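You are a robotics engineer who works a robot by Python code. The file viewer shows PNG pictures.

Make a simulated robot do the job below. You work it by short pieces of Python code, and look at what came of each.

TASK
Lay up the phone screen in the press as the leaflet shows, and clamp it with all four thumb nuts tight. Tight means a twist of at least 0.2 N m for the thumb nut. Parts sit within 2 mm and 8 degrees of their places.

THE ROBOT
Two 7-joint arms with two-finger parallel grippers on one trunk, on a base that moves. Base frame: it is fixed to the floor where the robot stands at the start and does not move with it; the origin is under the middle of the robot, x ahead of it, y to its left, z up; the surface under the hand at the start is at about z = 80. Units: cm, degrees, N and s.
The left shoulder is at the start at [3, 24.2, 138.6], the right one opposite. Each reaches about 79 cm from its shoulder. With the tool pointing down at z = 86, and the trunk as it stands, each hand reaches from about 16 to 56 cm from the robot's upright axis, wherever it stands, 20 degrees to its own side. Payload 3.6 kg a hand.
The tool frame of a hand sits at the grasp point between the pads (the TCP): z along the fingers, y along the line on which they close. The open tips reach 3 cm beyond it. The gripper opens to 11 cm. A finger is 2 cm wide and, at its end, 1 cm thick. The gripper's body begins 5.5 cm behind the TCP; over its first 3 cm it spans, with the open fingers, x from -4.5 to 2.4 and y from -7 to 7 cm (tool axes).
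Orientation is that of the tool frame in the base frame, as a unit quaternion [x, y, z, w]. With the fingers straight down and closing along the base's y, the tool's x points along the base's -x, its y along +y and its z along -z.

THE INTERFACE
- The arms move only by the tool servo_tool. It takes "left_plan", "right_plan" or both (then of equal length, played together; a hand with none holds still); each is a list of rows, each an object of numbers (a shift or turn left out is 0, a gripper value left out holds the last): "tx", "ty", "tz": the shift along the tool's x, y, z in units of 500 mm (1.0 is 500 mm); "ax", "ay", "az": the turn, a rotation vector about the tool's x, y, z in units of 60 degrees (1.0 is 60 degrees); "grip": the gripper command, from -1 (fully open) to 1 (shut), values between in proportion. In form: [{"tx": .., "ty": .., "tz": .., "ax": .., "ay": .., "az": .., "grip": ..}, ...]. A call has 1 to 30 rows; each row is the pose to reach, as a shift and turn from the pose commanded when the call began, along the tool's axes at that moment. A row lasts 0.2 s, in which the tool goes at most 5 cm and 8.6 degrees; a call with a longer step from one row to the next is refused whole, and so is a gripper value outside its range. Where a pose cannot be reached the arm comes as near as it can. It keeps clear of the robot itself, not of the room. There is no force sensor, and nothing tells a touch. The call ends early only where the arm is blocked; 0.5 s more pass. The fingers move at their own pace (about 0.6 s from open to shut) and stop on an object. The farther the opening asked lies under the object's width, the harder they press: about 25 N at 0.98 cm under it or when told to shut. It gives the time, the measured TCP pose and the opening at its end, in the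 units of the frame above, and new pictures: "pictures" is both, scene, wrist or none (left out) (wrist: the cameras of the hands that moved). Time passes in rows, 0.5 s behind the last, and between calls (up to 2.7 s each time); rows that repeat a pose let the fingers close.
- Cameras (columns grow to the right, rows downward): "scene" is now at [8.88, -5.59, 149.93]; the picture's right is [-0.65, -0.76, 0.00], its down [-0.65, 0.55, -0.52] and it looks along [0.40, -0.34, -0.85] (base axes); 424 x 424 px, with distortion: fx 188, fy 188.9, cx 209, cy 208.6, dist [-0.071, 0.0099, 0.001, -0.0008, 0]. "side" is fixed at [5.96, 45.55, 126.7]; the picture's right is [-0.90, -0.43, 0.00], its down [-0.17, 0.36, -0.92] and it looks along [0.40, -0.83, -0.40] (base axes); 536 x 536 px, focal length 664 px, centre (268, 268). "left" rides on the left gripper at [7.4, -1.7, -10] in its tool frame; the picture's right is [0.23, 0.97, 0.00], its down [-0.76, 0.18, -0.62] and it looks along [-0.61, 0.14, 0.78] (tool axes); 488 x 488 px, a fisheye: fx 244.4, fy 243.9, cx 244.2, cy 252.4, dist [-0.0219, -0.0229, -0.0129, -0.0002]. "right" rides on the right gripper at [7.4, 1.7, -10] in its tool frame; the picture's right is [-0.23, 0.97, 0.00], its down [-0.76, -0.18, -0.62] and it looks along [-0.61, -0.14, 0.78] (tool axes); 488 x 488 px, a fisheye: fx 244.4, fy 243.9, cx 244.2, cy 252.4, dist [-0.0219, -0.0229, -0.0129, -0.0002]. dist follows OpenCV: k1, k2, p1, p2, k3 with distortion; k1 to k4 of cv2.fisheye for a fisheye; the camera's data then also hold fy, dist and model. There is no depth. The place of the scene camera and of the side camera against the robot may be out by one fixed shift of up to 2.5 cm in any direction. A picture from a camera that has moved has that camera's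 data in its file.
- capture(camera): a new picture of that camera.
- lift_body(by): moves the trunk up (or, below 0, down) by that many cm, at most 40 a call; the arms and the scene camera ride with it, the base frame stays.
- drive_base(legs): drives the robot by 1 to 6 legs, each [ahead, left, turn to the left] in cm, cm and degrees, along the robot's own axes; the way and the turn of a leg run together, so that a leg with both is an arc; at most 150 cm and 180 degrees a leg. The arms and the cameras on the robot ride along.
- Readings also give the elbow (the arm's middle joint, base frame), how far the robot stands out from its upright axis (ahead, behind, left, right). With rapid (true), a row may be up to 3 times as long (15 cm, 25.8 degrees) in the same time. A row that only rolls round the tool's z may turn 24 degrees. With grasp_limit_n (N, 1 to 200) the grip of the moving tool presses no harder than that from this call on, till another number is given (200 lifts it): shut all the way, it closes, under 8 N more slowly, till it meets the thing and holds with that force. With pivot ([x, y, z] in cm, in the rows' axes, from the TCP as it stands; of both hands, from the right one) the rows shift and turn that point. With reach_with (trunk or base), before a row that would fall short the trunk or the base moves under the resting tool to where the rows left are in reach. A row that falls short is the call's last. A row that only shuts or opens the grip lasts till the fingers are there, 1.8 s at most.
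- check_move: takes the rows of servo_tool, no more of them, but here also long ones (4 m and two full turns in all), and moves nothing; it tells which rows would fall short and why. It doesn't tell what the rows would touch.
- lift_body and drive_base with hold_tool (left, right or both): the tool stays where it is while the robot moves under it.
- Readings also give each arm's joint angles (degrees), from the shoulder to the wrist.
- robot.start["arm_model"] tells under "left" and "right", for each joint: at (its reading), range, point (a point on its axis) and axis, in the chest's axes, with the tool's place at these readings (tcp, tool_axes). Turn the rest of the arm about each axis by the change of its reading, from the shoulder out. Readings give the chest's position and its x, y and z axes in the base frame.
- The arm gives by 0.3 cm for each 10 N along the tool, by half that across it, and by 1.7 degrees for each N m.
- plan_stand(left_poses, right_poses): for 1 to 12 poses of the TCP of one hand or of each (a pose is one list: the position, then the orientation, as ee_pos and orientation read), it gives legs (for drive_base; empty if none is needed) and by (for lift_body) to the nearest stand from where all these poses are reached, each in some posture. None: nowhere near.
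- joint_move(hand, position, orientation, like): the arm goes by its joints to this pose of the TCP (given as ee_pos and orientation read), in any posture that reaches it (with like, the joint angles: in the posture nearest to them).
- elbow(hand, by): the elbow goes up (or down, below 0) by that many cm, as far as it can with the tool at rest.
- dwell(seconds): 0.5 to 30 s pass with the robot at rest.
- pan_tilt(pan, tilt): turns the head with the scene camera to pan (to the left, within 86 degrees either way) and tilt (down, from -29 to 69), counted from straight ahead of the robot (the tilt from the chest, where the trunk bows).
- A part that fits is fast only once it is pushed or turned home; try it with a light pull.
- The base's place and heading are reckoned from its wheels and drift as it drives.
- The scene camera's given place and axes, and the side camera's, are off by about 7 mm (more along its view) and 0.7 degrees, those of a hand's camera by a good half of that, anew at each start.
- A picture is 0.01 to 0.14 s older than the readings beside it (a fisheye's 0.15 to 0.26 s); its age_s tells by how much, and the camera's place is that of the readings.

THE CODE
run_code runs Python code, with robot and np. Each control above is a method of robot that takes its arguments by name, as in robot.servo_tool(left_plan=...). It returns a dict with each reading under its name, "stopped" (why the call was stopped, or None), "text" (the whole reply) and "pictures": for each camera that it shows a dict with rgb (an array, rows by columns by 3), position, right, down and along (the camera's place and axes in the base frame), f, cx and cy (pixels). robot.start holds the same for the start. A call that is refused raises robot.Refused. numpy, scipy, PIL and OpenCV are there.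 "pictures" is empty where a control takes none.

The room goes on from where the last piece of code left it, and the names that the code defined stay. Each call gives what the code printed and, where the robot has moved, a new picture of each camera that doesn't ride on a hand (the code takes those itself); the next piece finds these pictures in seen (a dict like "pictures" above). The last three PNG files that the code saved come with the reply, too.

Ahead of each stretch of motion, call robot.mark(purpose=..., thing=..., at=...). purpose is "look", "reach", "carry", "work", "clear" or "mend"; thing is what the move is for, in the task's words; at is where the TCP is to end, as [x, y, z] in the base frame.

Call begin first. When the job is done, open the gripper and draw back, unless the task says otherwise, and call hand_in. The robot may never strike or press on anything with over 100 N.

Request:
begin()

```text
The code runs in /workdir/runs/start0.
time: 0.0
left_ee_pos: [50.39, -0.49, 112.06]
left_orientation: [0.001, 1.0, -0.001, -0.001]
left_width: 10.99
left_joint angles: [69.7, 0.7, -67.1, 63.8, 102.7, -122.8, 98.8]
left_elbow: [32.42, 22.1, 127.82]
right_ee_pos: [30.55, -36.35, 114.13]
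right_orientation: [-0.001, 1.0, 0.001, 0.001]
right_width: 10.99
right_joint angles: [-26.9, 128.3, -2.0, 130.4, 110.7, -49.7, 59.4]
right_elbow: [15.01, -48.56, 154.07]
trunk travel left (down, up): [-50.0, 26.3]
robot x, y, heading: [0.02, 0.25, -0.1]
stands out: [55.9, 27.4, 30.4, 56.6]
chest position: [1.09, -0.04, 138.74]
chest axes: [[0.9996, 0.0, -0.0281], [0.0, 1.0, 0.0002], [0.0281, -0.0002, 0.9996]]
head pan, tilt: [-40.5, 58.4]
at 0 s; pictures: scene, side
```

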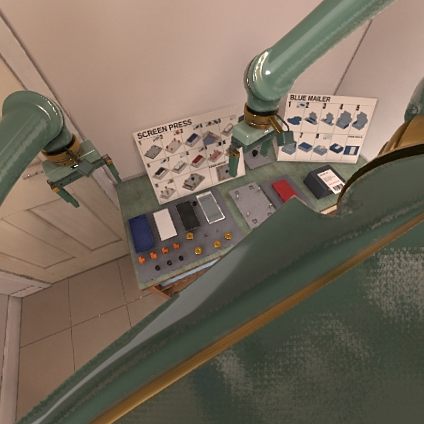

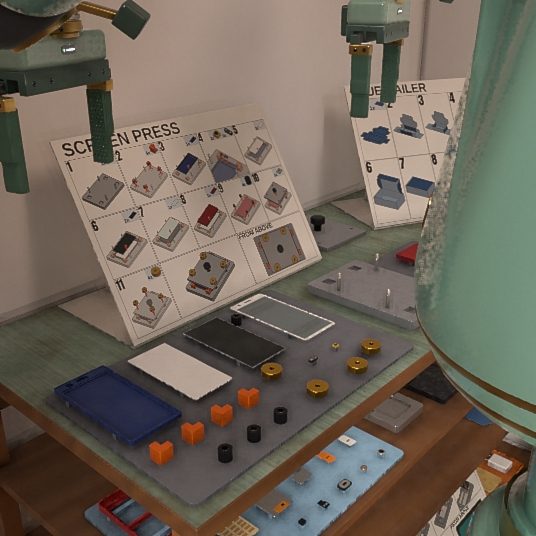

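```python
import numpy as np, cv2
from PIL import Image
print(robot.start.keys())
print(robot.start['arm_model'])
P={}
for c in ['scene','side','left','right']:
    r=robot.capture(camera=c)
    p=r['pictures'][c]; P[c]=p
    print(c,{k:v for k,v in p.items() if k!='rgb'})
def save(img,name,s=1,box=None):
    if isinstance(img,dict): img=img['rgb']
    img=np.array(img)
    if box is not None: img=img[box[1]:box[3],box[0]:box[2]]
    im=cv2.resize(img,None,fx=s,fy=s,interpolation=cv2.INTER_CUBIC)
    Image.fromarray(im).save(name)
save(P['left'],'l.png',2);save(P['right'],'r.png',2);save(P['side'],'s.png',4,(40,90,340,350))
```

```text
dict_keys(['stopped', 'text', 'time', 'left_ee_pos', 'left_orientation', 'left_width', 'left_joint angles', 'left_elbow', 'right_ee_pos', 'right_orientation', 'right_width', 'right_joint angles', 'right_elbow', 'trunk travel left (down, up)', 'robot x, y, heading', 'stands out', 'chest position', 'chest axes', 'head pan, tilt', 'pictures', 'arm_model'])
{'left': {'at': [69.68, 0.7, -67.12, 63.85, 102.66, -122.8, 98.83], 'range': [[-66.0, 170.0], [-23.0, 147.0], [-147.0, 147.0], [2.0, 144.0], [-164.0, 164.0], [-164.0, 164.0], [-172.0, 172.0]], 'point': [[1.94, 17.39, 0.02], [1.94, 24.2, 0.02], [10.72, 24.31, -3.23], [31.63, 21.89, -9.75], [38.91, 15.53, -9.54], [49.56, -0.56, -6.19], [49.71, -0.56, -11.69]], 'axis': [[0.0, -1.0, 0.0002], [0.3468, 0.0002, 0.9379], [-0.9379, -0.0121, 0.3468], [-0.3151, -0.389, -0.8657], [-0.5439, 0.8215, -0.1712], [-0.8694, 0.1325, 0.4761], [-0.028, -0.0001, 0.9996]], 'slides': [False, False, False, False, False, False, False], 'tcp': [50.09, -0.55, -25.18], 'tool_axes': [[-0.9996, -0.0005, -0.028], [-0.0005, 1.0, 0.0], [0.028, 0.0001, -0.9996]]}, 'right': {'at': [-26.94, 128.28, -2.0, 130.38, 110.73, -49.72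, 59.4], 'range': [[-66.0, 170.0], [-23.0, 147.0], [-147.0, 147.0], [2.0, 144.0], [-164.0, 164.0], [-164.0, 164.0], [-172.0, 172.0]], 'point': [[1.94, -17.34, 0.03], [1.94, -24.15, 0.03], [4.57, -31.49, 5.2], [13.25, -48.7, 15.88], [20.03, -45.95, 9.56], [29.58, -36.31, -4.57], [29.73, -36.31, -10.07]], 'axis': [[0.0, -1.0, 0.0002], [-0.8917, 0.0001, 0.4527], [0.2804, -0.7849, 0.5525], [0.3863, 0.6192, 0.6836], [0.4877, 0.492, -0.7212], [0.7596, -0.4393, -0.4796], [0.0278, 0.0009, -0.9996]], 'slides': [False, False, False, False, False, False, False], 'tcp': [30.11, -36.3, -23.56], 'tool_axes': [[-0.9996, -0.0012, -0.0278], [-0.0013, 1.0, 0.0009], [0.0278, 0.0009, -0.9996]]}}
scene {'position': array([  8.88,  -5.59, 149.93]), 'right': array([-6.491e-01, -7.607e-01,  1.000e-04]), 'down': array([-0.6484,  0.5532, -0.5231]), 'along': array([ 0.3978, -0.3396, -0.8523]), 'f': 188.0, 'cx': 209.0, 'cy': 208.6, 'fy': 188.9, 'dist': array([-0.071 ,  0.0099,  0.001 , -0.0008,  0.    ]), 'model': 'radial', 'age_s': 0.036}
side {'position': array([  5.96,  45.55, 126.7 ]), 'right': array([-0.9012, -0.4333,  0.    ]), 'down': array([-0.1714,  0.3565, -0.9185]), 'along': array([ 0.398 , -0.8278, -0.3955]), 'f': 664.3, 'cx': 268.0, 'cy': 268.0, 'age_s': 0.064}
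left {'position': array([ 43.04,  -2.41, 122.04]), 'right': array([-2.287e-01,  9.735e-01, -7.000e-04]), 'down': array([0.7616, 0.1794, 0.6227]), 'along': array([ 0.6064,  0.1418, -0.7825]), 'f': 244.4, 'cx': 244.2, 'cy': 252.4, 'fy': 243.9, 'dist': array([-0.0219, -0.0229, -0.0129, -0.0002]), 'model': 'fisheye', 'age_s': 0.231}
right {'position': array([ 23.24, -34.52, 124.22]), 'right': array([0.2264, 0.974 , 0.0011]), 'down': array([ 0.7619, -0.1779,  0.6229]), 'along': array([ 0.6069, -0.1402, -0.7823]), 'f': 244.4, 'cx': 244.2, 'cy': 252.4, 'fy': 243.9, 'dist': array([-0.0219, -0.0229, -0.0129, -0.0002]), 'model': 'fisheye', 'age_s': 0.201}
at 0 s; pictures: l.png, r.png, s.png
```

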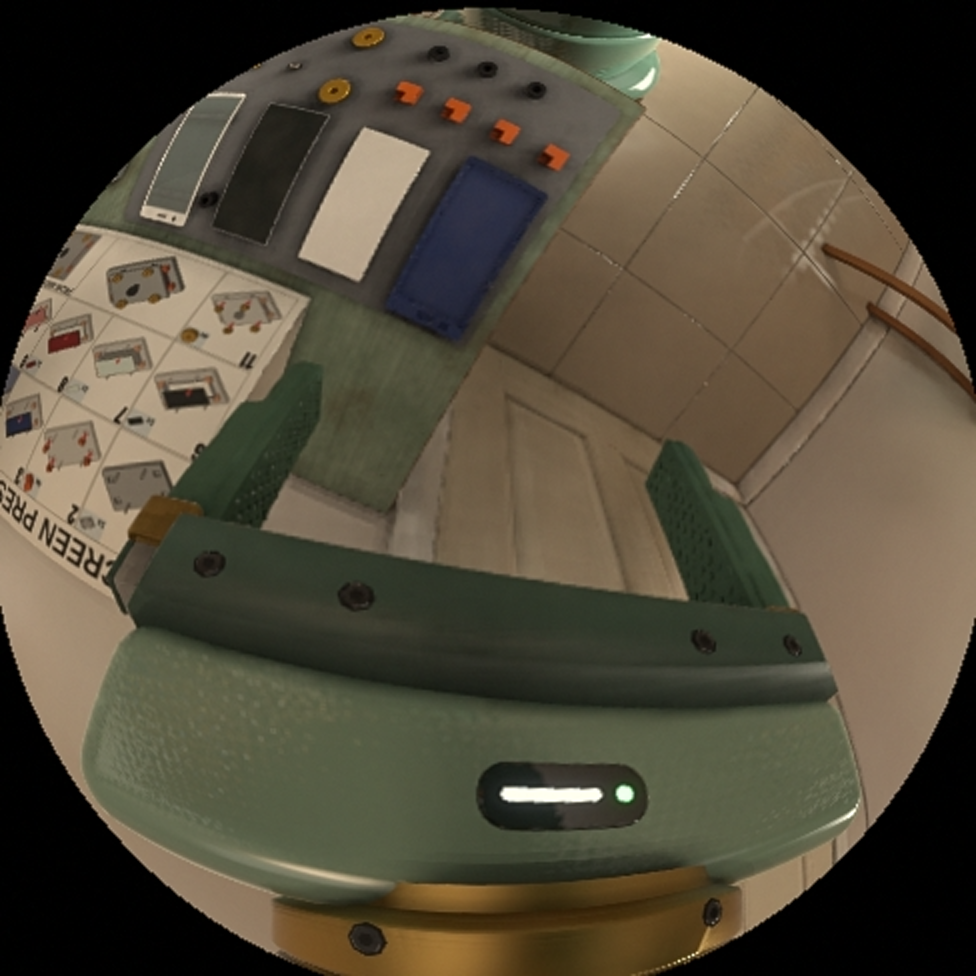

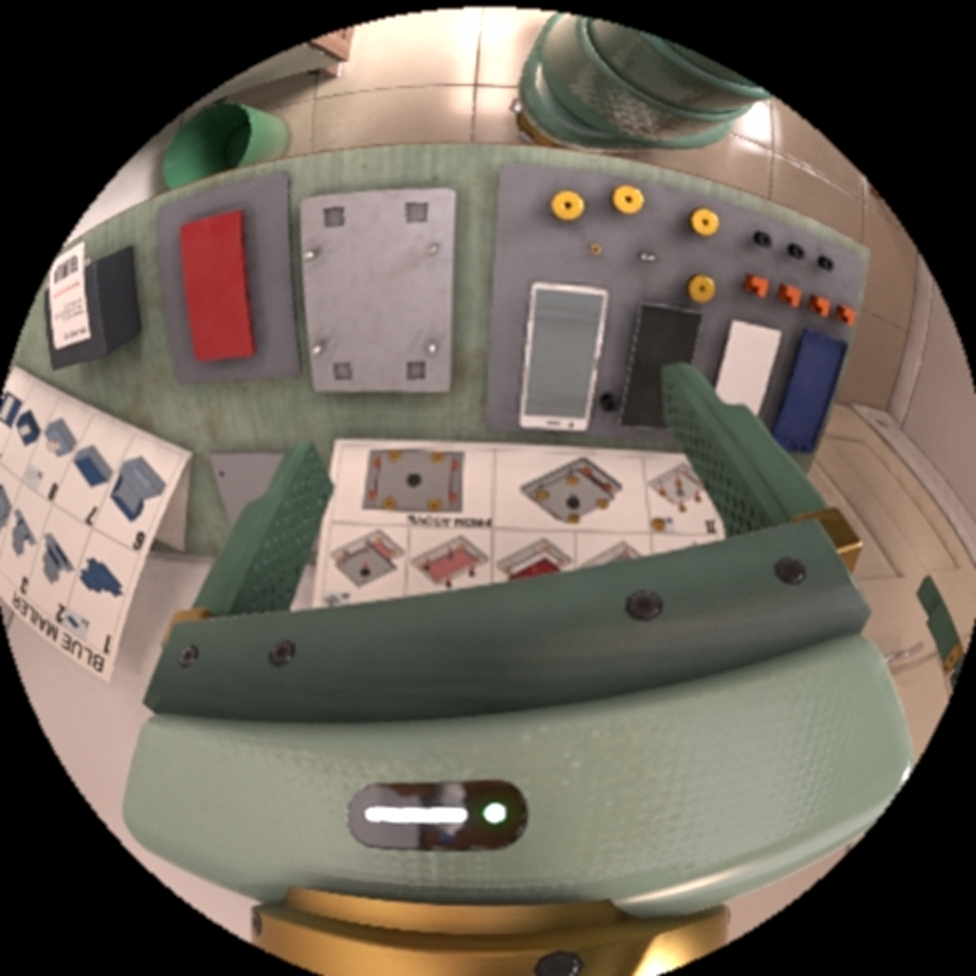

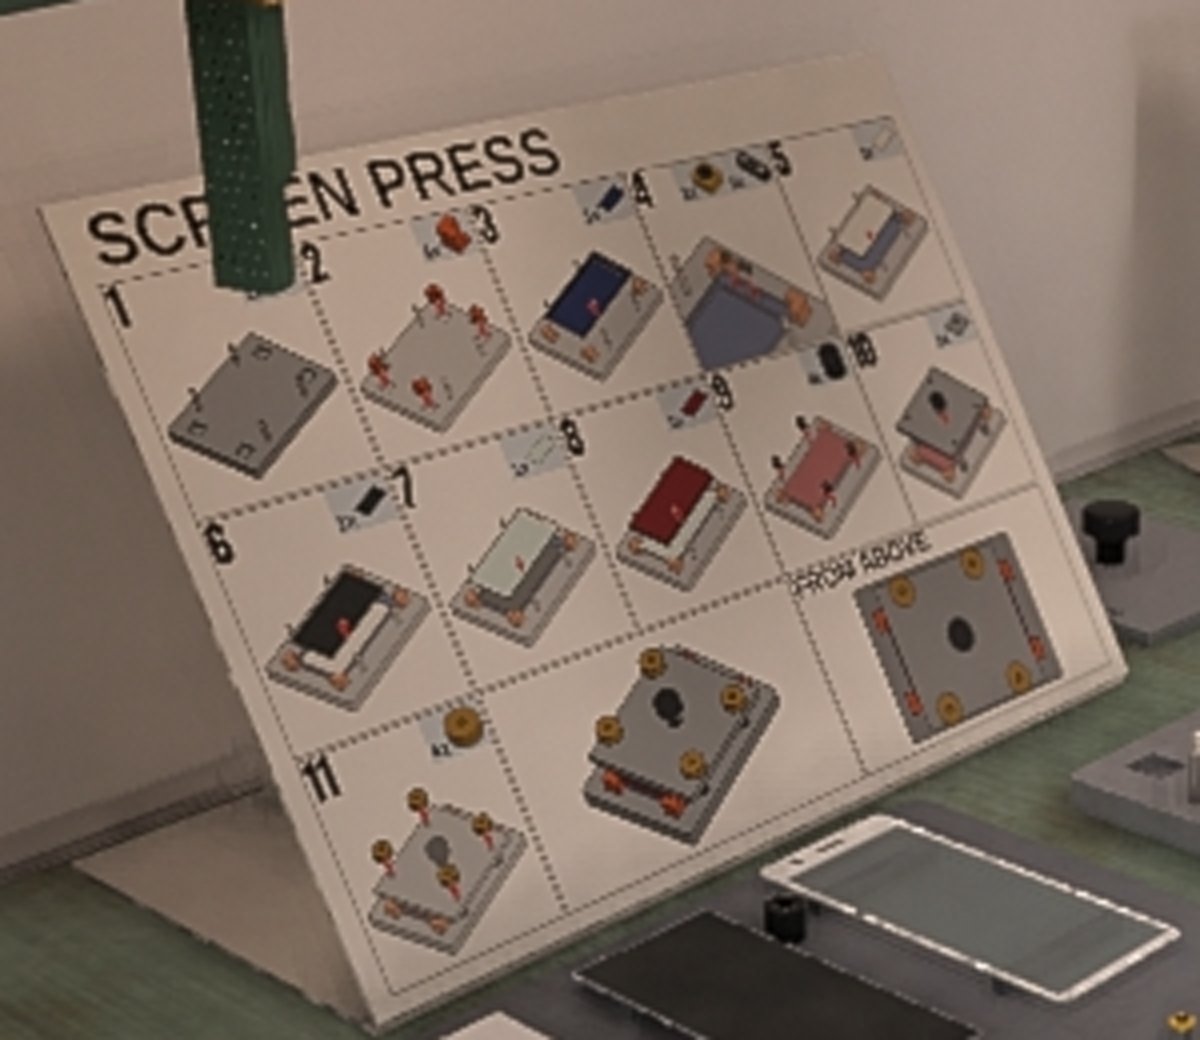

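```python
from scipy.spatial.transform import Rotation as Rot
from scipy.optimize import least_squares
def proj(p,X):
    X=np.asarray(X,float); sh=X.shape[:-1]; X=X.reshape(-1,3)
    d=X-p['position']
    x=d@p['right'];y=d@p['down'];z=d@p['along']
    m=p.get('model'); fy=p.get('fy',p['f'])
    if m=='fisheye':
        r=np.hypot(x,y)+1e-12; th=np.arctan2(r,z); k=p['dist']
        thc=np.minimum(th,1.2)
        td=thc*(1+k[0]*thc**2+k[1]*thc**4+k[2]*thc**6+k[3]*thc**8)+(th-thc)
        u=p['f']*td*x/r+p['cx']; v=fy*td*y/r+p['cy']
    else:
        z=np.maximum(z,1e-3)
        a=x/z;b=y/z
        if m=='radial':
            k1,k2,p1,p2,k3=p['dist']; r2=a*a+b*b; g=1+k1*r2+k2*r2**2+k3*r2**3
            a,b=a*g+2*p1*a*b+p2*(r2+2*a*a), b*g+p1*(r2+2*b*b)+2*p2*a*b
        u=p['f']*a+p['cx']; v=fy*b+p['cy']
    return np.stack([u,v],-1).reshape(*sh,2)
def ray(p,uv):
    uv=np.asarray(uv,float).reshape(-1,2); m=p.get('model'); fy=p.get('fy',p['f'])
    a=(uv[:,0]-p['cx'])/p['f']; b=(uv[:,1]-p['cy'])/fy
    if m=='fisheye':
        td=np.hypot(a,b)+1e-12; th=td.copy(); k=p['dist']
        for _ in range(30):
            th=th-(th*(1+k[0]*th**2+k[1]*th**4+k[2]*th**6+k[3]*th**8)-td)/(1+3*k[0]*th**2+5*k[1]*th**4+7*k[2]*th**6+9*k[3]*th**8)
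        d=np.stack([np.sin(th)*a/td,np.sin(th)*b/td,np.cos(th)],-1)
    else:
        if m=='radial':
            K=np.eye(3); o=cv2.undistortPointsIter(np.stack([a,b],-1)[:,None,:],K,np.array(p['dist']),None,None,(3,50,1e-9))[:,0]
            a,b=o[:,0],o[:,1]
        d=np.stack([a,b,np.ones_like(a)],-1)
    D=d@np.stack([p['right'],p['down'],p['along']])
    return D/np.linalg.norm(D,axis=1,keepdims=True)
def onz(p,uv,z):
    D=ray(p,uv); t=(z-p['position'][2])/D[:,2]
    o=p['position']+D*t[:,None]
    return o[0] if np.ndim(uv)==1 else o
def tri(obs):
    A=np.zeros((3,3));b=np.zeros(3)
    for p,uv in obs:
        d=ray(p,uv)[0];M=np.eye(3)-np.outer(d,d);A+=M;b+=M@p['position']
    X=np.linalg.solve(A,b)
    return X,[np.round(proj(p,X)-np.array(uv),1) for p,uv in obs]
def warp(p,G):
    uv=proj(p,G).astype(np.float32)
    return cv2.remap(np.ascontiguousarray(p['rgb']),uv[...,0],uv[...,1],cv2.INTER_CUBIC)
def ortho(p,x0,x1,y0,y1,z,s=15,grid=5,name=None,gain=1):
    # picture up = +x, left = +y
    xs=x1-(np.arange(int((x1-x0)*s)))/s; ys=y1-(np.arange(int((y1-y0)*s)))/s
    G=np.stack(np.broadcast_arrays(xs[:,None],ys[None,:],z),-1)
    im=warp(p,G)
    if gain!=1: im=np.clip(im.astype(float)*gain,0,255).astype(np.uint8)
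    if grid:
        for x in np.arange(np.ceil(x0/grid)*grid,x1,grid):
            v=int(round((x1-x)*s)); cv2.putText(im,'%g'%x,(2,v-2),0,0.45,(0,255,255),1)
            for y in np.arange(np.ceil(y0/grid)*grid,y1,grid):
                u=int(round((y1-y)*s)); cv2.drawMarker(im,(u,v),(0,255,255),0,5,1)
        for y in np.arange(np.ceil(y0/grid)*grid,y1,grid):
            u=int(round((y1-y)*s)); cv2.putText(im,'%g'%y,(u+2,12),0,0.45,(0,255,255),1)
    if name: Image.fromarray(im).save(name)
    return im
ortho(P['right'],10,65,-70,15,80,14,name='a.png');ortho(P['side'],10,65,-70,15,80,14,name='b.png');ortho(P['scene'],10,65,-70,15,80,14,name='c.png')
```

```text
at 0 s; pictures: a.png, b.png, c.png
```

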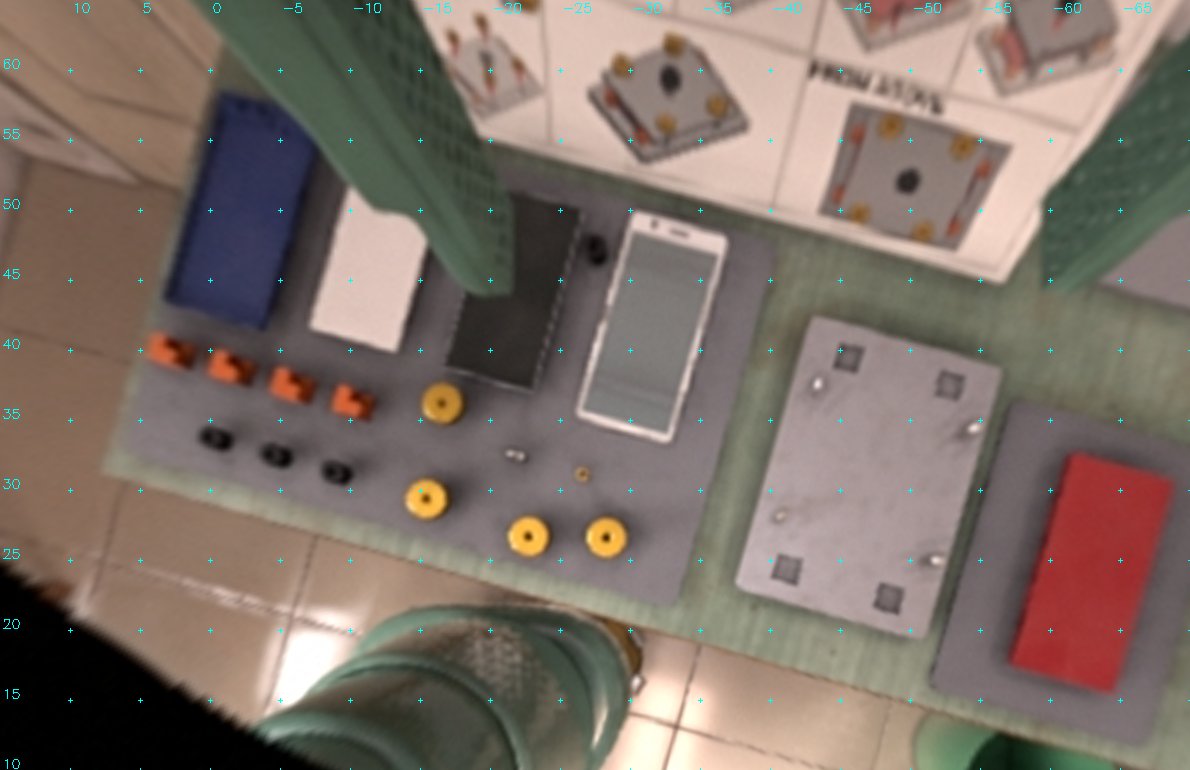

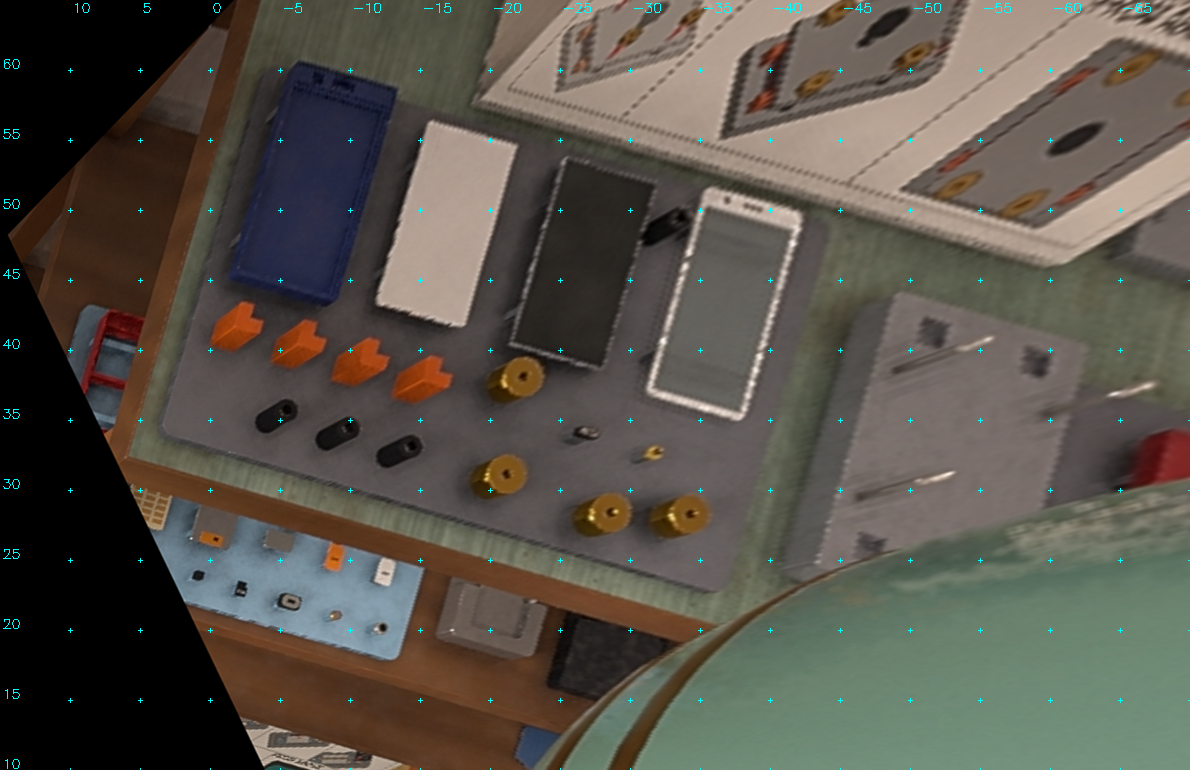

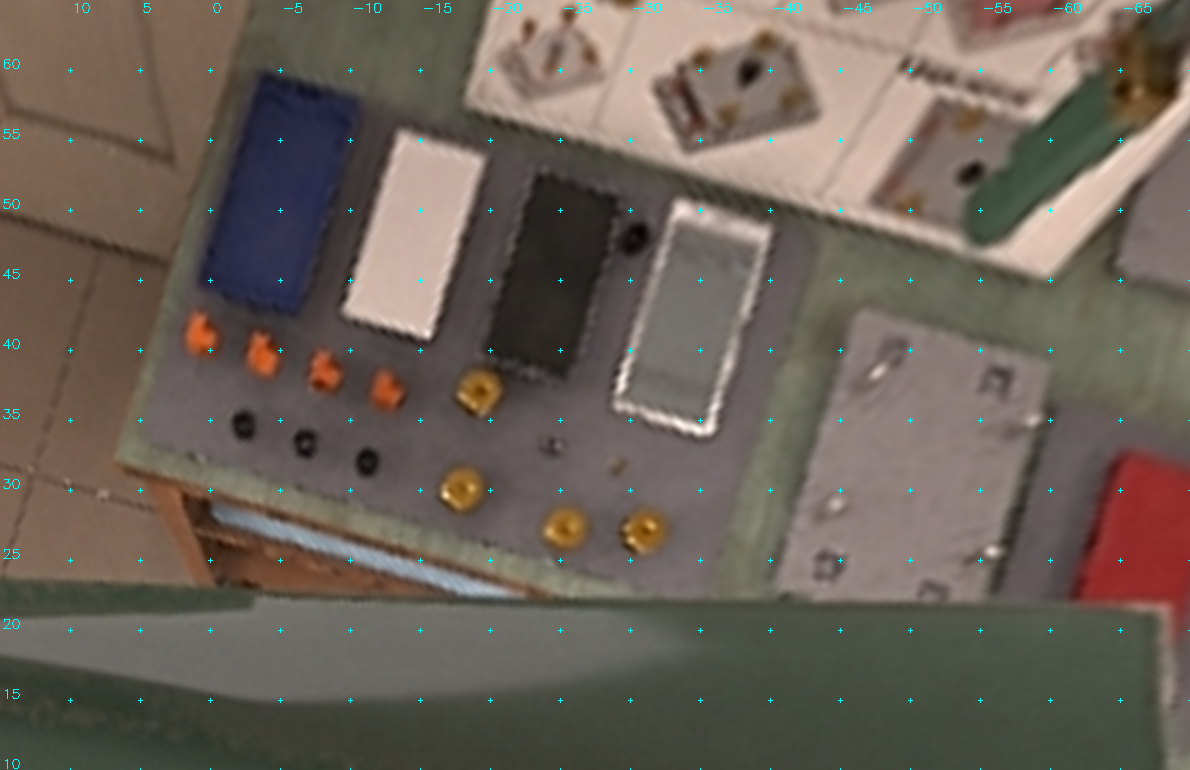

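```python
src=np.float32([[40+40/4,90+207/4],[40+877/4,90+52/4],[40+1127/4,90+672/4],[40+377/4,90+1030/4]])
W,H=1600,1150
Hm=cv2.getPerspectiveTransform(src,np.float32([[0,0],[W,0],[W,H],[0,H]]))
im=cv2.warpPerspective(np.ascontiguousarray(P['side']['rgb']),Hm,(W,H),flags=cv2.INTER_LANCZOS4)
Image.fromarray(np.clip(im*1.35,0,255).astype(np.uint8)).save('a.png')
save(np.clip(P['side']['rgb']*1.5,0,255).astype(np.uint8),'b.png',4,(40,270,420,510))
save(P['scene'],'c.png',4,(110,80,390,300))
```

```text
at 0 s; pictures: a.png, b.png, c.png
```

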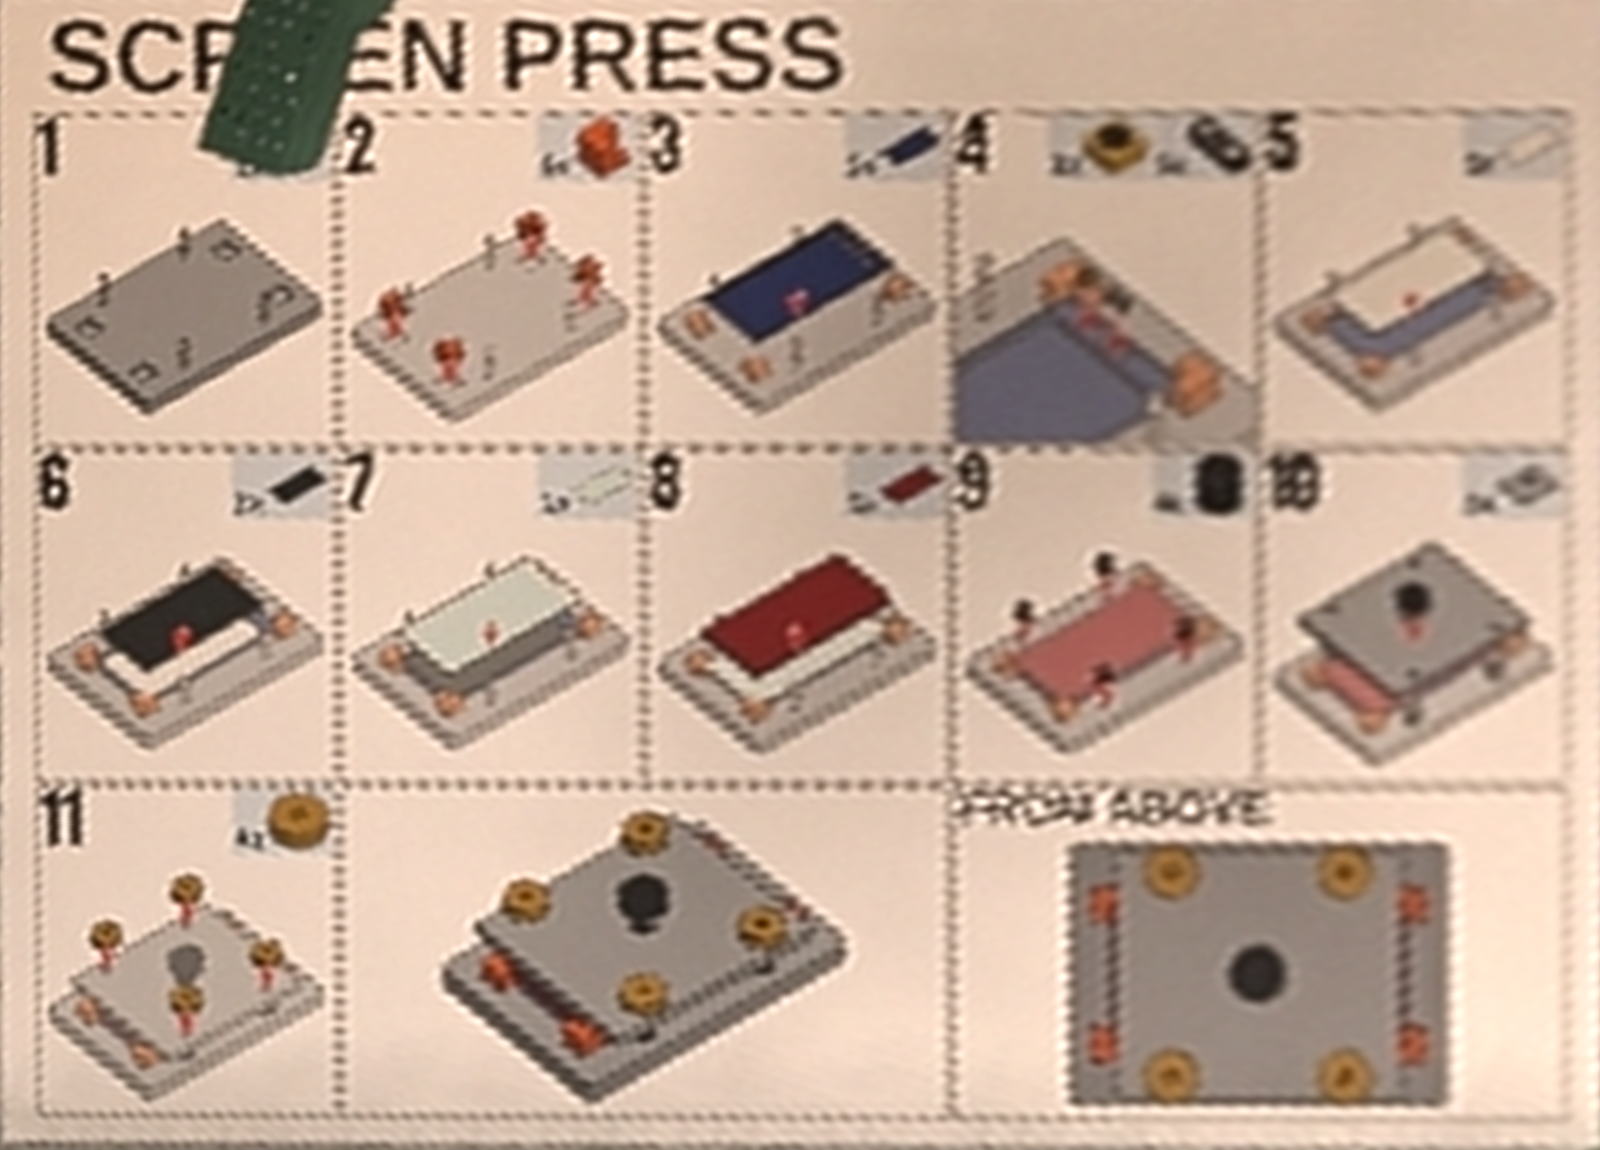

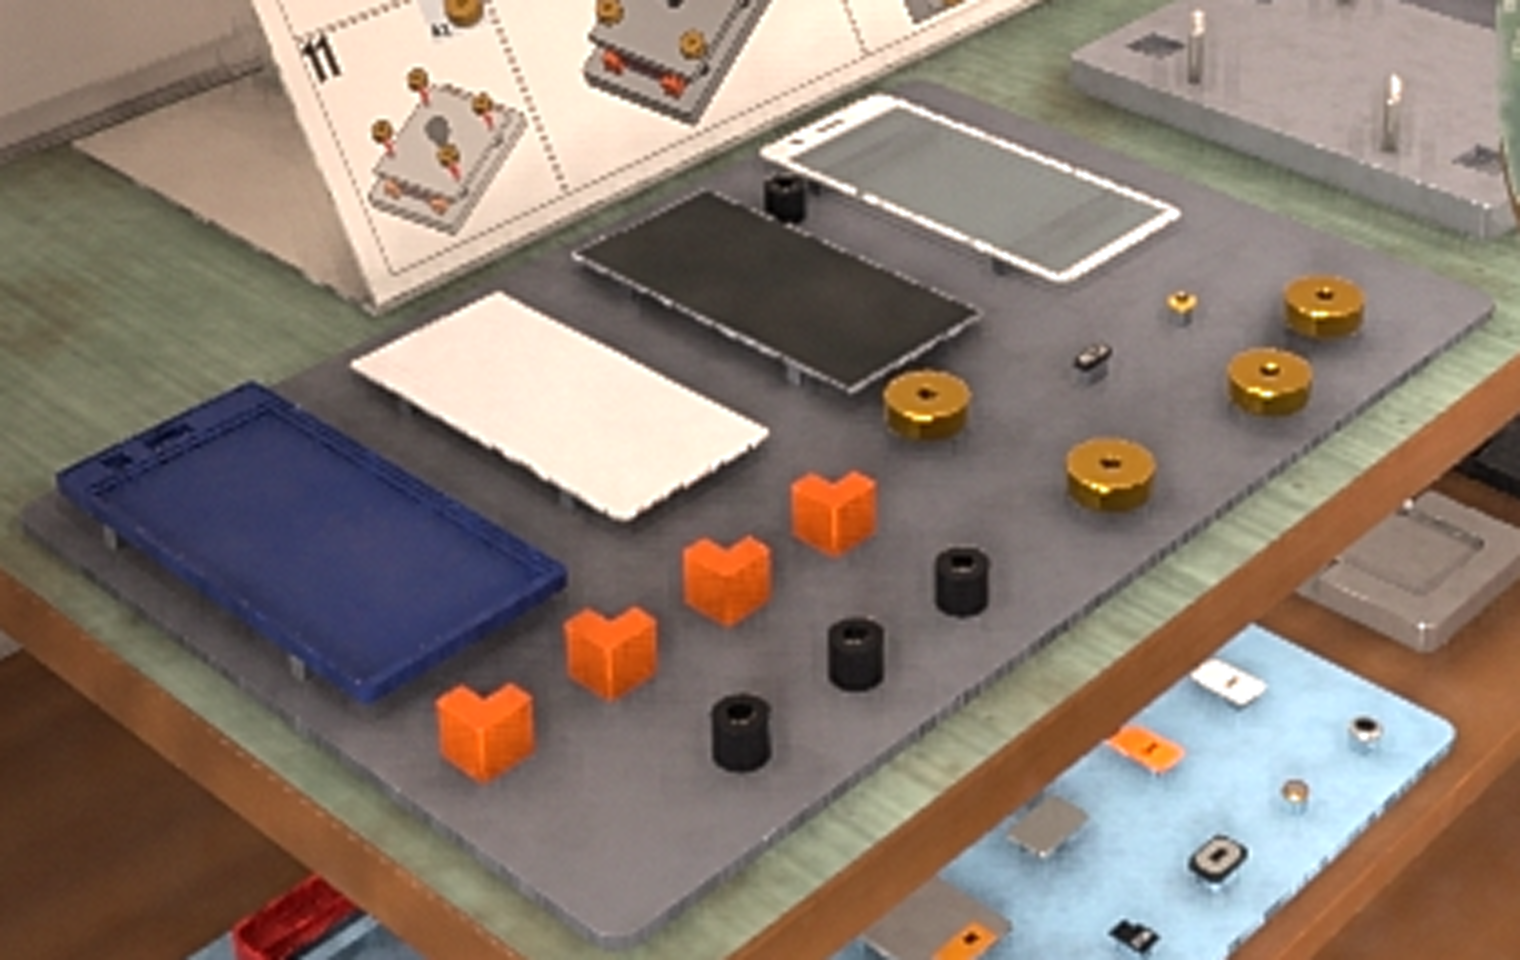

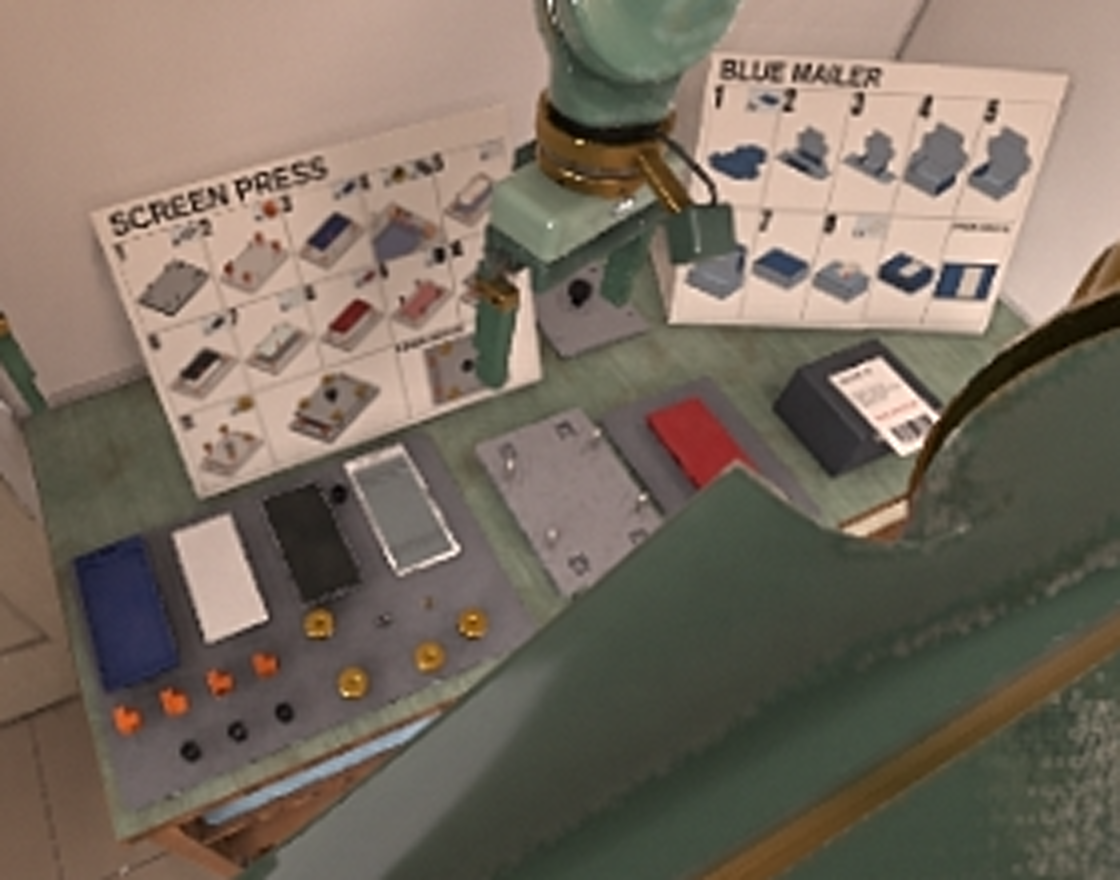

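```python
S,C,Rr,L=P['side'],P['scene'],P['right'],P['left']
def sd(u,v): return (40+u/4-0.375,270+v/4-0.375)
def sc(u,v): return (110+u/4-0.375,80+v/4-0.375)
def rr(u,v): return (u/2-0.25,v/2-0.25)
print('nutA',tri([(S,sd(927,393)),(Rr,rr(702,288)),(L,rr(334,90))]))
print('nutB',tri([(S,sd(1110,463)),(Rr,rr(705,221)),(L,rr(368,37))]))
print('nutA',tri([(Rr,rr(702,288)),(L,rr(334,90))]))
print('nutB',tri([(Rr,rr(705,221)),(L,rr(368,37))]))
print('nutA',tri([(C,sc(318,622)),(Rr,rr(702,288)),(L,rr(334,90))]))
print('nutD',tri([(S,sd(1325,295)),(Rr,rr(567,205)),(C,sc(472,622))]))
print('knob',tri([(S,(317.5,218)),(C,sc(579,289))]), onz(C,sc(579,289),84), onz(S,(317.5,218),84))
ortho(C,10,80,-110,-30,80,12,name='a.png');ortho(Rr,10,80,-110,-30,80,12,name='b.png')
R0=Rot.from_quat([0,1,0,0])
def ori(yaw): return Rot.from_euler('z',yaw,degrees=True)*R0
def pose(x,y,z,yaw): return [x,y,z]+list(ori(yaw).as_quat())
ps=[pose(50,-4,84,-14),pose(39.5,1,84,-14),pose(30,-46,85,-14),pose(24,-63,84,-14),pose(47,-28,84,-14)]
print(robot.plan_stand(right_poses=ps))
print(robot.plan_stand(right_poses=ps+[pose(50,-72,86,-14)]))
```

```text
nutA (array([ 35.72191986, -17.21109351,  82.85503911]), [array([-0.3,  4.9]), array([2.3, 1.7]), array([-4., -1.])])
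nutB (array([ 29.30964033, -16.1496446 ,  82.76987639]), [array([-0.5,  5.3]), array([2.4, 1.8]), array([-3.9, -1. ])])
nutA (array([ 35.74642896, -17.02379052,  81.35325567]), [array([ 0.1, -0.3]), array([-0.3,  0.2])])
nutB (array([ 29.14577139, -15.89627436,  81.18386344]), [array([ 0. , -0.1]), array([-0.1,  0.1])])
nutA (array([ 35.81809055, -17.65204463,  82.37115116]), [array([-1.7,  2.6]), array([-0.8,  1.7]), array([-5.7, -0. ])])
nutD (array([ 26.47672917, -29.1824104 ,  83.33129773]), [array([ 3. , -1.7]), array([-2.3,  0.9]), array([-1.6,  0.7])])
knob (array([ 51.30047628, -72.39879682,  83.19803849]), [array([1.7, 0.7]), array([-0.5, -0.5])]) [ 50.37277231 -71.55021654  84.        ] [ 50.93406041 -70.48952205  84.        ]
{'stopped': None, 'text': 'legs: []\nby: -40.0', 'legs': [], 'by': -40.0, 'pictures': {}}
{'stopped': None, 'text': 'legs: [[0.0, -7.5, 0.0], [0.0, 0.0, 30.0]]\nby: -30.0', 'legs': [[0.0, -7.5, 0.0], [0.0, 0.0, 30.0]], 'by': -30.0, 'pictures': {}}
at 0 s; pictures: scene, side, a.png, b.png
```

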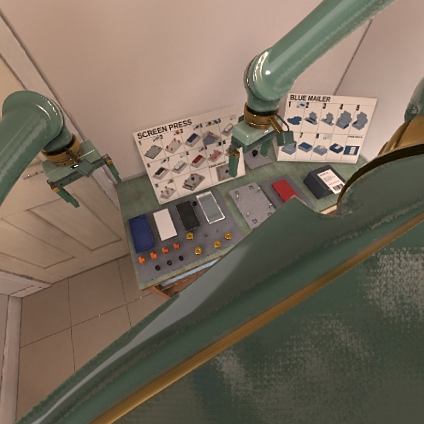

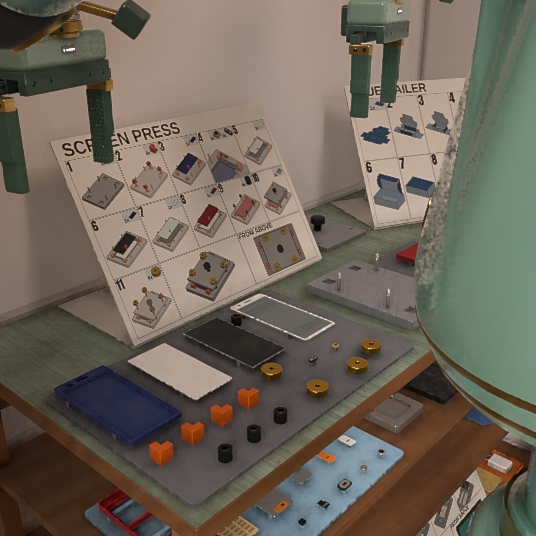

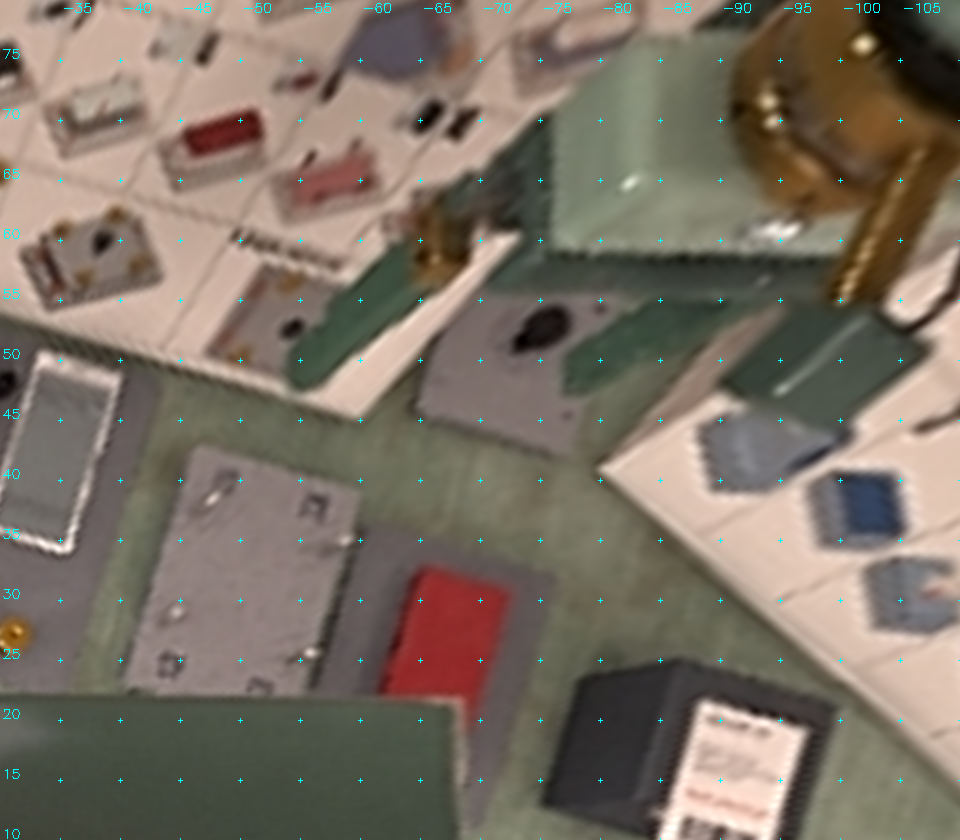

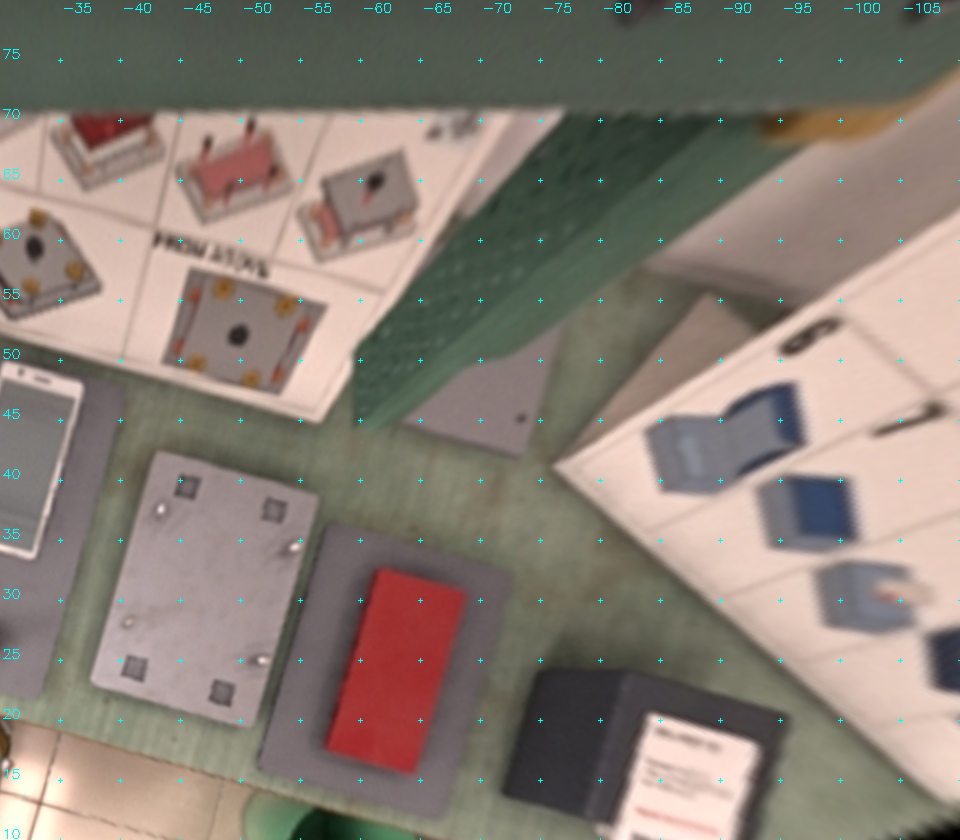

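```python
AM=robot.start['arm_model']
def fk(q,h='right'):
    m=AM[h]; R=np.eye(3); t=np.zeros(3); pts=[];axs=[]
    for i in range(7):
        a=np.array(m['axis'][i]);a=a/np.linalg.norm(a);p=np.array(m['point'][i])
        pts.append(R@p+t);axs.append(R@a)
        Ri=Rot.from_rotvec(a*np.radians(q[i]-m['at'][i])).as_matrix()
        t=R@(p-Ri@p)+t; R=R@Ri
    return R@np.array(m['tcp'])+t, R@np.array(m['tool_axes']).T, np.array(pts),np.array(axs)
print(fk(AM['right']['at'])[1])
p,R_,pts,axs=fk([0,0,0,0,0,0,0]);print(np.round(p,1),np.round(R_,2),np.round(pts,1),np.round(axs,2))
for by in [[pose(50,-4,84,-14)],[pose(39.5,1,84,-14)],[pose(30,-46,85,-14)],[pose(24,-63,84,-14)],[pose(47,-28,84,-14)],[pose(26,-28,84,-14)],[pose(49.5,-68,86,-14)]]:
    print(by[0][:3],robot.plan_stand(right_poses=by)['text'].replace('\n',' '))
```

```text
[[-9.996e-01 -1.300e-03  2.780e-02]
 [-1.200e-03  1.000e+00  9.000e-04]
 [-2.780e-02  9.000e-04 -9.996e-01]]
[  2.  -24.2 -79. ] [[-1.  0.  0.]
 [ 0.  1. -0.]
 [-0. -0. -1.]] [[  1.9 -17.3   0. ]
 [  1.9 -24.1   0. ]
 [  1.9 -24.2  -9.3]
 [  4.9 -24.2 -31.2]
 [  2.  -24.2 -40.4]
 [  2.  -24.2 -60. ]
 [  2.  -24.2 -65.5]] [[ 0.   -1.    0.  ]
 [-1.    0.   -0.  ]
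 [ 0.   -0.   -1.  ]
 [ 0.   -1.    0.  ]
 [ 0.   -0.   -1.  ]
 [ 0.   -0.87 -0.5 ]
 [ 0.   -0.   -1.  ]]
[50, -4, 84] legs: [[0.0, 7.5, 0.0]] by: -20.0
[39.5, 1, 84] legs: [] by: -20.0
[30, -46, 85] legs: [] by: -10.0
[24, -63, 84] legs: [] by: -20.0
[47, -28, 84] legs: [] by: -20.0
[26, -28, 84] legs: [] by: 0.0
[49.5, -68, 86] legs: [[-7.5, -22.5, 0.0]] by: -40.0
at 0 s; pictures: scene, side
```

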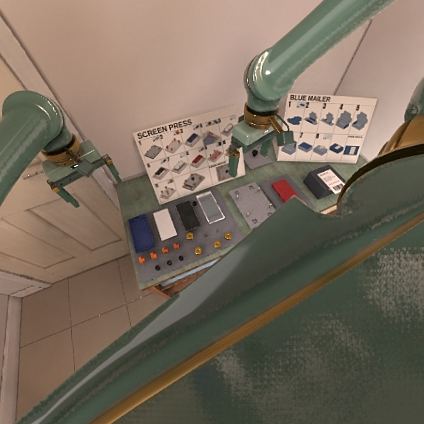

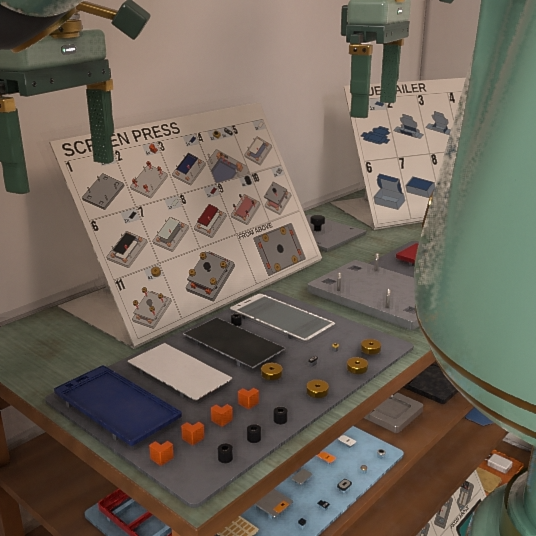

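```python
CH0=np.array(robot.start['chest position']);CA0=np.array(robot.start['chest axes']).T
def ik(pos,Rm,q0,ch=CH0,CA=CA0,h='right',elb=None,it=150):
    pc=CA.T@(np.array(pos)-ch);Rc=CA.T@Rm
    q=np.array(q0,float);rg=np.array(AM[h]['range'])
    for _ in range(it):
        p,R_,pts,axs=fk(q,h)
        e=np.r_[pc-p,20*Rot.from_matrix(Rc@R_.T).as_rotvec()]
        J=np.vstack([np.cross(axs,p-pts).T,20*axs.T])
        Jp=J.T@np.linalg.inv(J@J.T+0.5*np.eye(6))
        dq=np.degrees(Jp@e)
        mid=rg.mean(1);hw=(rg[:,1]-rg[:,0])/2;s=(q-mid)/hw
        g=-8*s**7
        if _<it-25: dq+= (np.eye(7)-np.linalg.pinv(J)@J)@g*2
        dq*=min(1,10/(np.abs(dq).max()+1e-9))
        q=np.clip(q+dq,rg[:,0],rg[:,1])
    return q,np.linalg.norm(e),CA@pts[3]+ch
qs=robot.start['right_joint angles']
T={'frame':(50,-4,84,-14),'g1':(39.5,1,84,-14),'g4':(36,-11,84,-14),'press':(30,-46,85,-14),'press+90':(30,-46,85,76),'press-90':(30,-46,85,-104),'pad':(24,-63,84,-14),'nut':(26,-28,84,-14),'g1+90':(39.5,1,84,76),'g1-90':(39.5,1,84,-104)}
for dz in [-20,-25,-30]:
    print(dz)
    for k,v in T.items():
        q,e,el=ik(v[:3],ori(v[3]).as_matrix(),qs,CH0+[0,0,dz],it=80)
        print(' ',k,np.round(q),round(e,2),np.round(el))
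```

```text
-20
  frame [-66. 147.  51.  86. 119. -59.  99.] 25.91 [ 29. -39. 127.]
  g1 [-66. 147.  55. 105. 105. -61. 126.] 25.42 [ 29. -39. 128.]
  g4 [-66. 147.  45. 115.  98. -56. 121.] 12.98 [ 29. -39. 127.]
  press [-35. 102.  -1. 114.  99. -60.  60.] 0.0 [  9. -55. 122.]
  press+90 [-35. 101.   0. 114.  99. -62. -29.] 0.0 [  9. -55. 122.]
  press-90 [-40. 121. -10. 114. 104. -36. 144.] 0.0 [ 16. -51. 129.]
  pad [ 13. 101. -56.  89. 120. -54.  15.] 0.0 [  4. -55. 122.]
  nut [-63. 134.  17. 136.  70. -48. 120.] 0.0 [ 25. -46. 126.]
  g1+90 [-66. 147.  55. 105. 105. -61.  36.] 25.42 [ 29. -39. 128.]
  g1-90 [-66. 147.  45. 106. 103. -52. 172.] 23.62 [ 29. -39. 127.]
-25
  frame [-66. 147.  56.  86. 124. -67.  99.] 22.52 [ 29. -39. 123.]
  g1 [-66. 147.  60. 105. 112. -67. 125.] 21.98 [ 29. -39. 123.]
  g4 [-66. 147.  51. 117. 106. -63. 119.] 8.53 [ 29. -39. 122.]
  press [-13. 105. -16. 118. 107. -65.  60.] 0.0 [  8. -54. 120.]
  press+90 [ -8. 102. -18. 118. 107. -70. -29.] 0.0 [  7. -55. 119.]
  press-90 [-26. 124. -17. 118. 113. -41. 139.] 0.0 [ 13. -51. 127.]
  pad [ 26. 106. -63.  93. 122. -62.  18.] 0.0 [  2. -55. 120.]
  nut [-52. 129.  17. 141.  84. -54. 112.] 0.0 [ 21. -48. 124.]
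  g1+90 [-66. 147.  60. 105. 112. -68.  35.] 21.98 [ 29. -39. 123.]
  g1-90 [-66. 147.  44. 108. 109. -49. 172.] 19.61 [ 29. -40. 122.]
-30
  frame [-66. 147.  61.  86. 128. -75. 101.] 19.75 [ 29. -39. 118.]
  g1 [-66. 147.  65. 105. 119. -75. 124.] 19.14 [ 29. -39. 118.]
  g4 [-66. 147.  57. 119. 115. -72. 119.] 4.83 [ 29. -39. 118.]
  press [  1. 109. -22. 120. 116. -71.  59.] 0.0 [  6. -54. 118.]
  press+90 [  4. 106. -24. 120. 116. -75. -30.] 0.0 [  5. -54. 117.]
  press-90 [-13. 124. -21. 120. 121. -51. 138.] 0.0 [ 10. -51. 124.]
  pad [ 37. 109. -64.  96. 125. -73.  21.] 0.0 [ -0. -54. 116.]
  nut [-40. 125.  18. 144.  99. -62. 106.] 0.37 [ 17. -49. 121.]
  g1+90 [-66. 147.  65. 105. 119. -75.  34.] 19.14 [ 29. -39. 118.]
  g1-90 [-49. 147.  29. 113. 134. -23. 172.] 22.38 [ 25. -40. 124.]
at 0 s; pictures: none, as the robot has not moved
```

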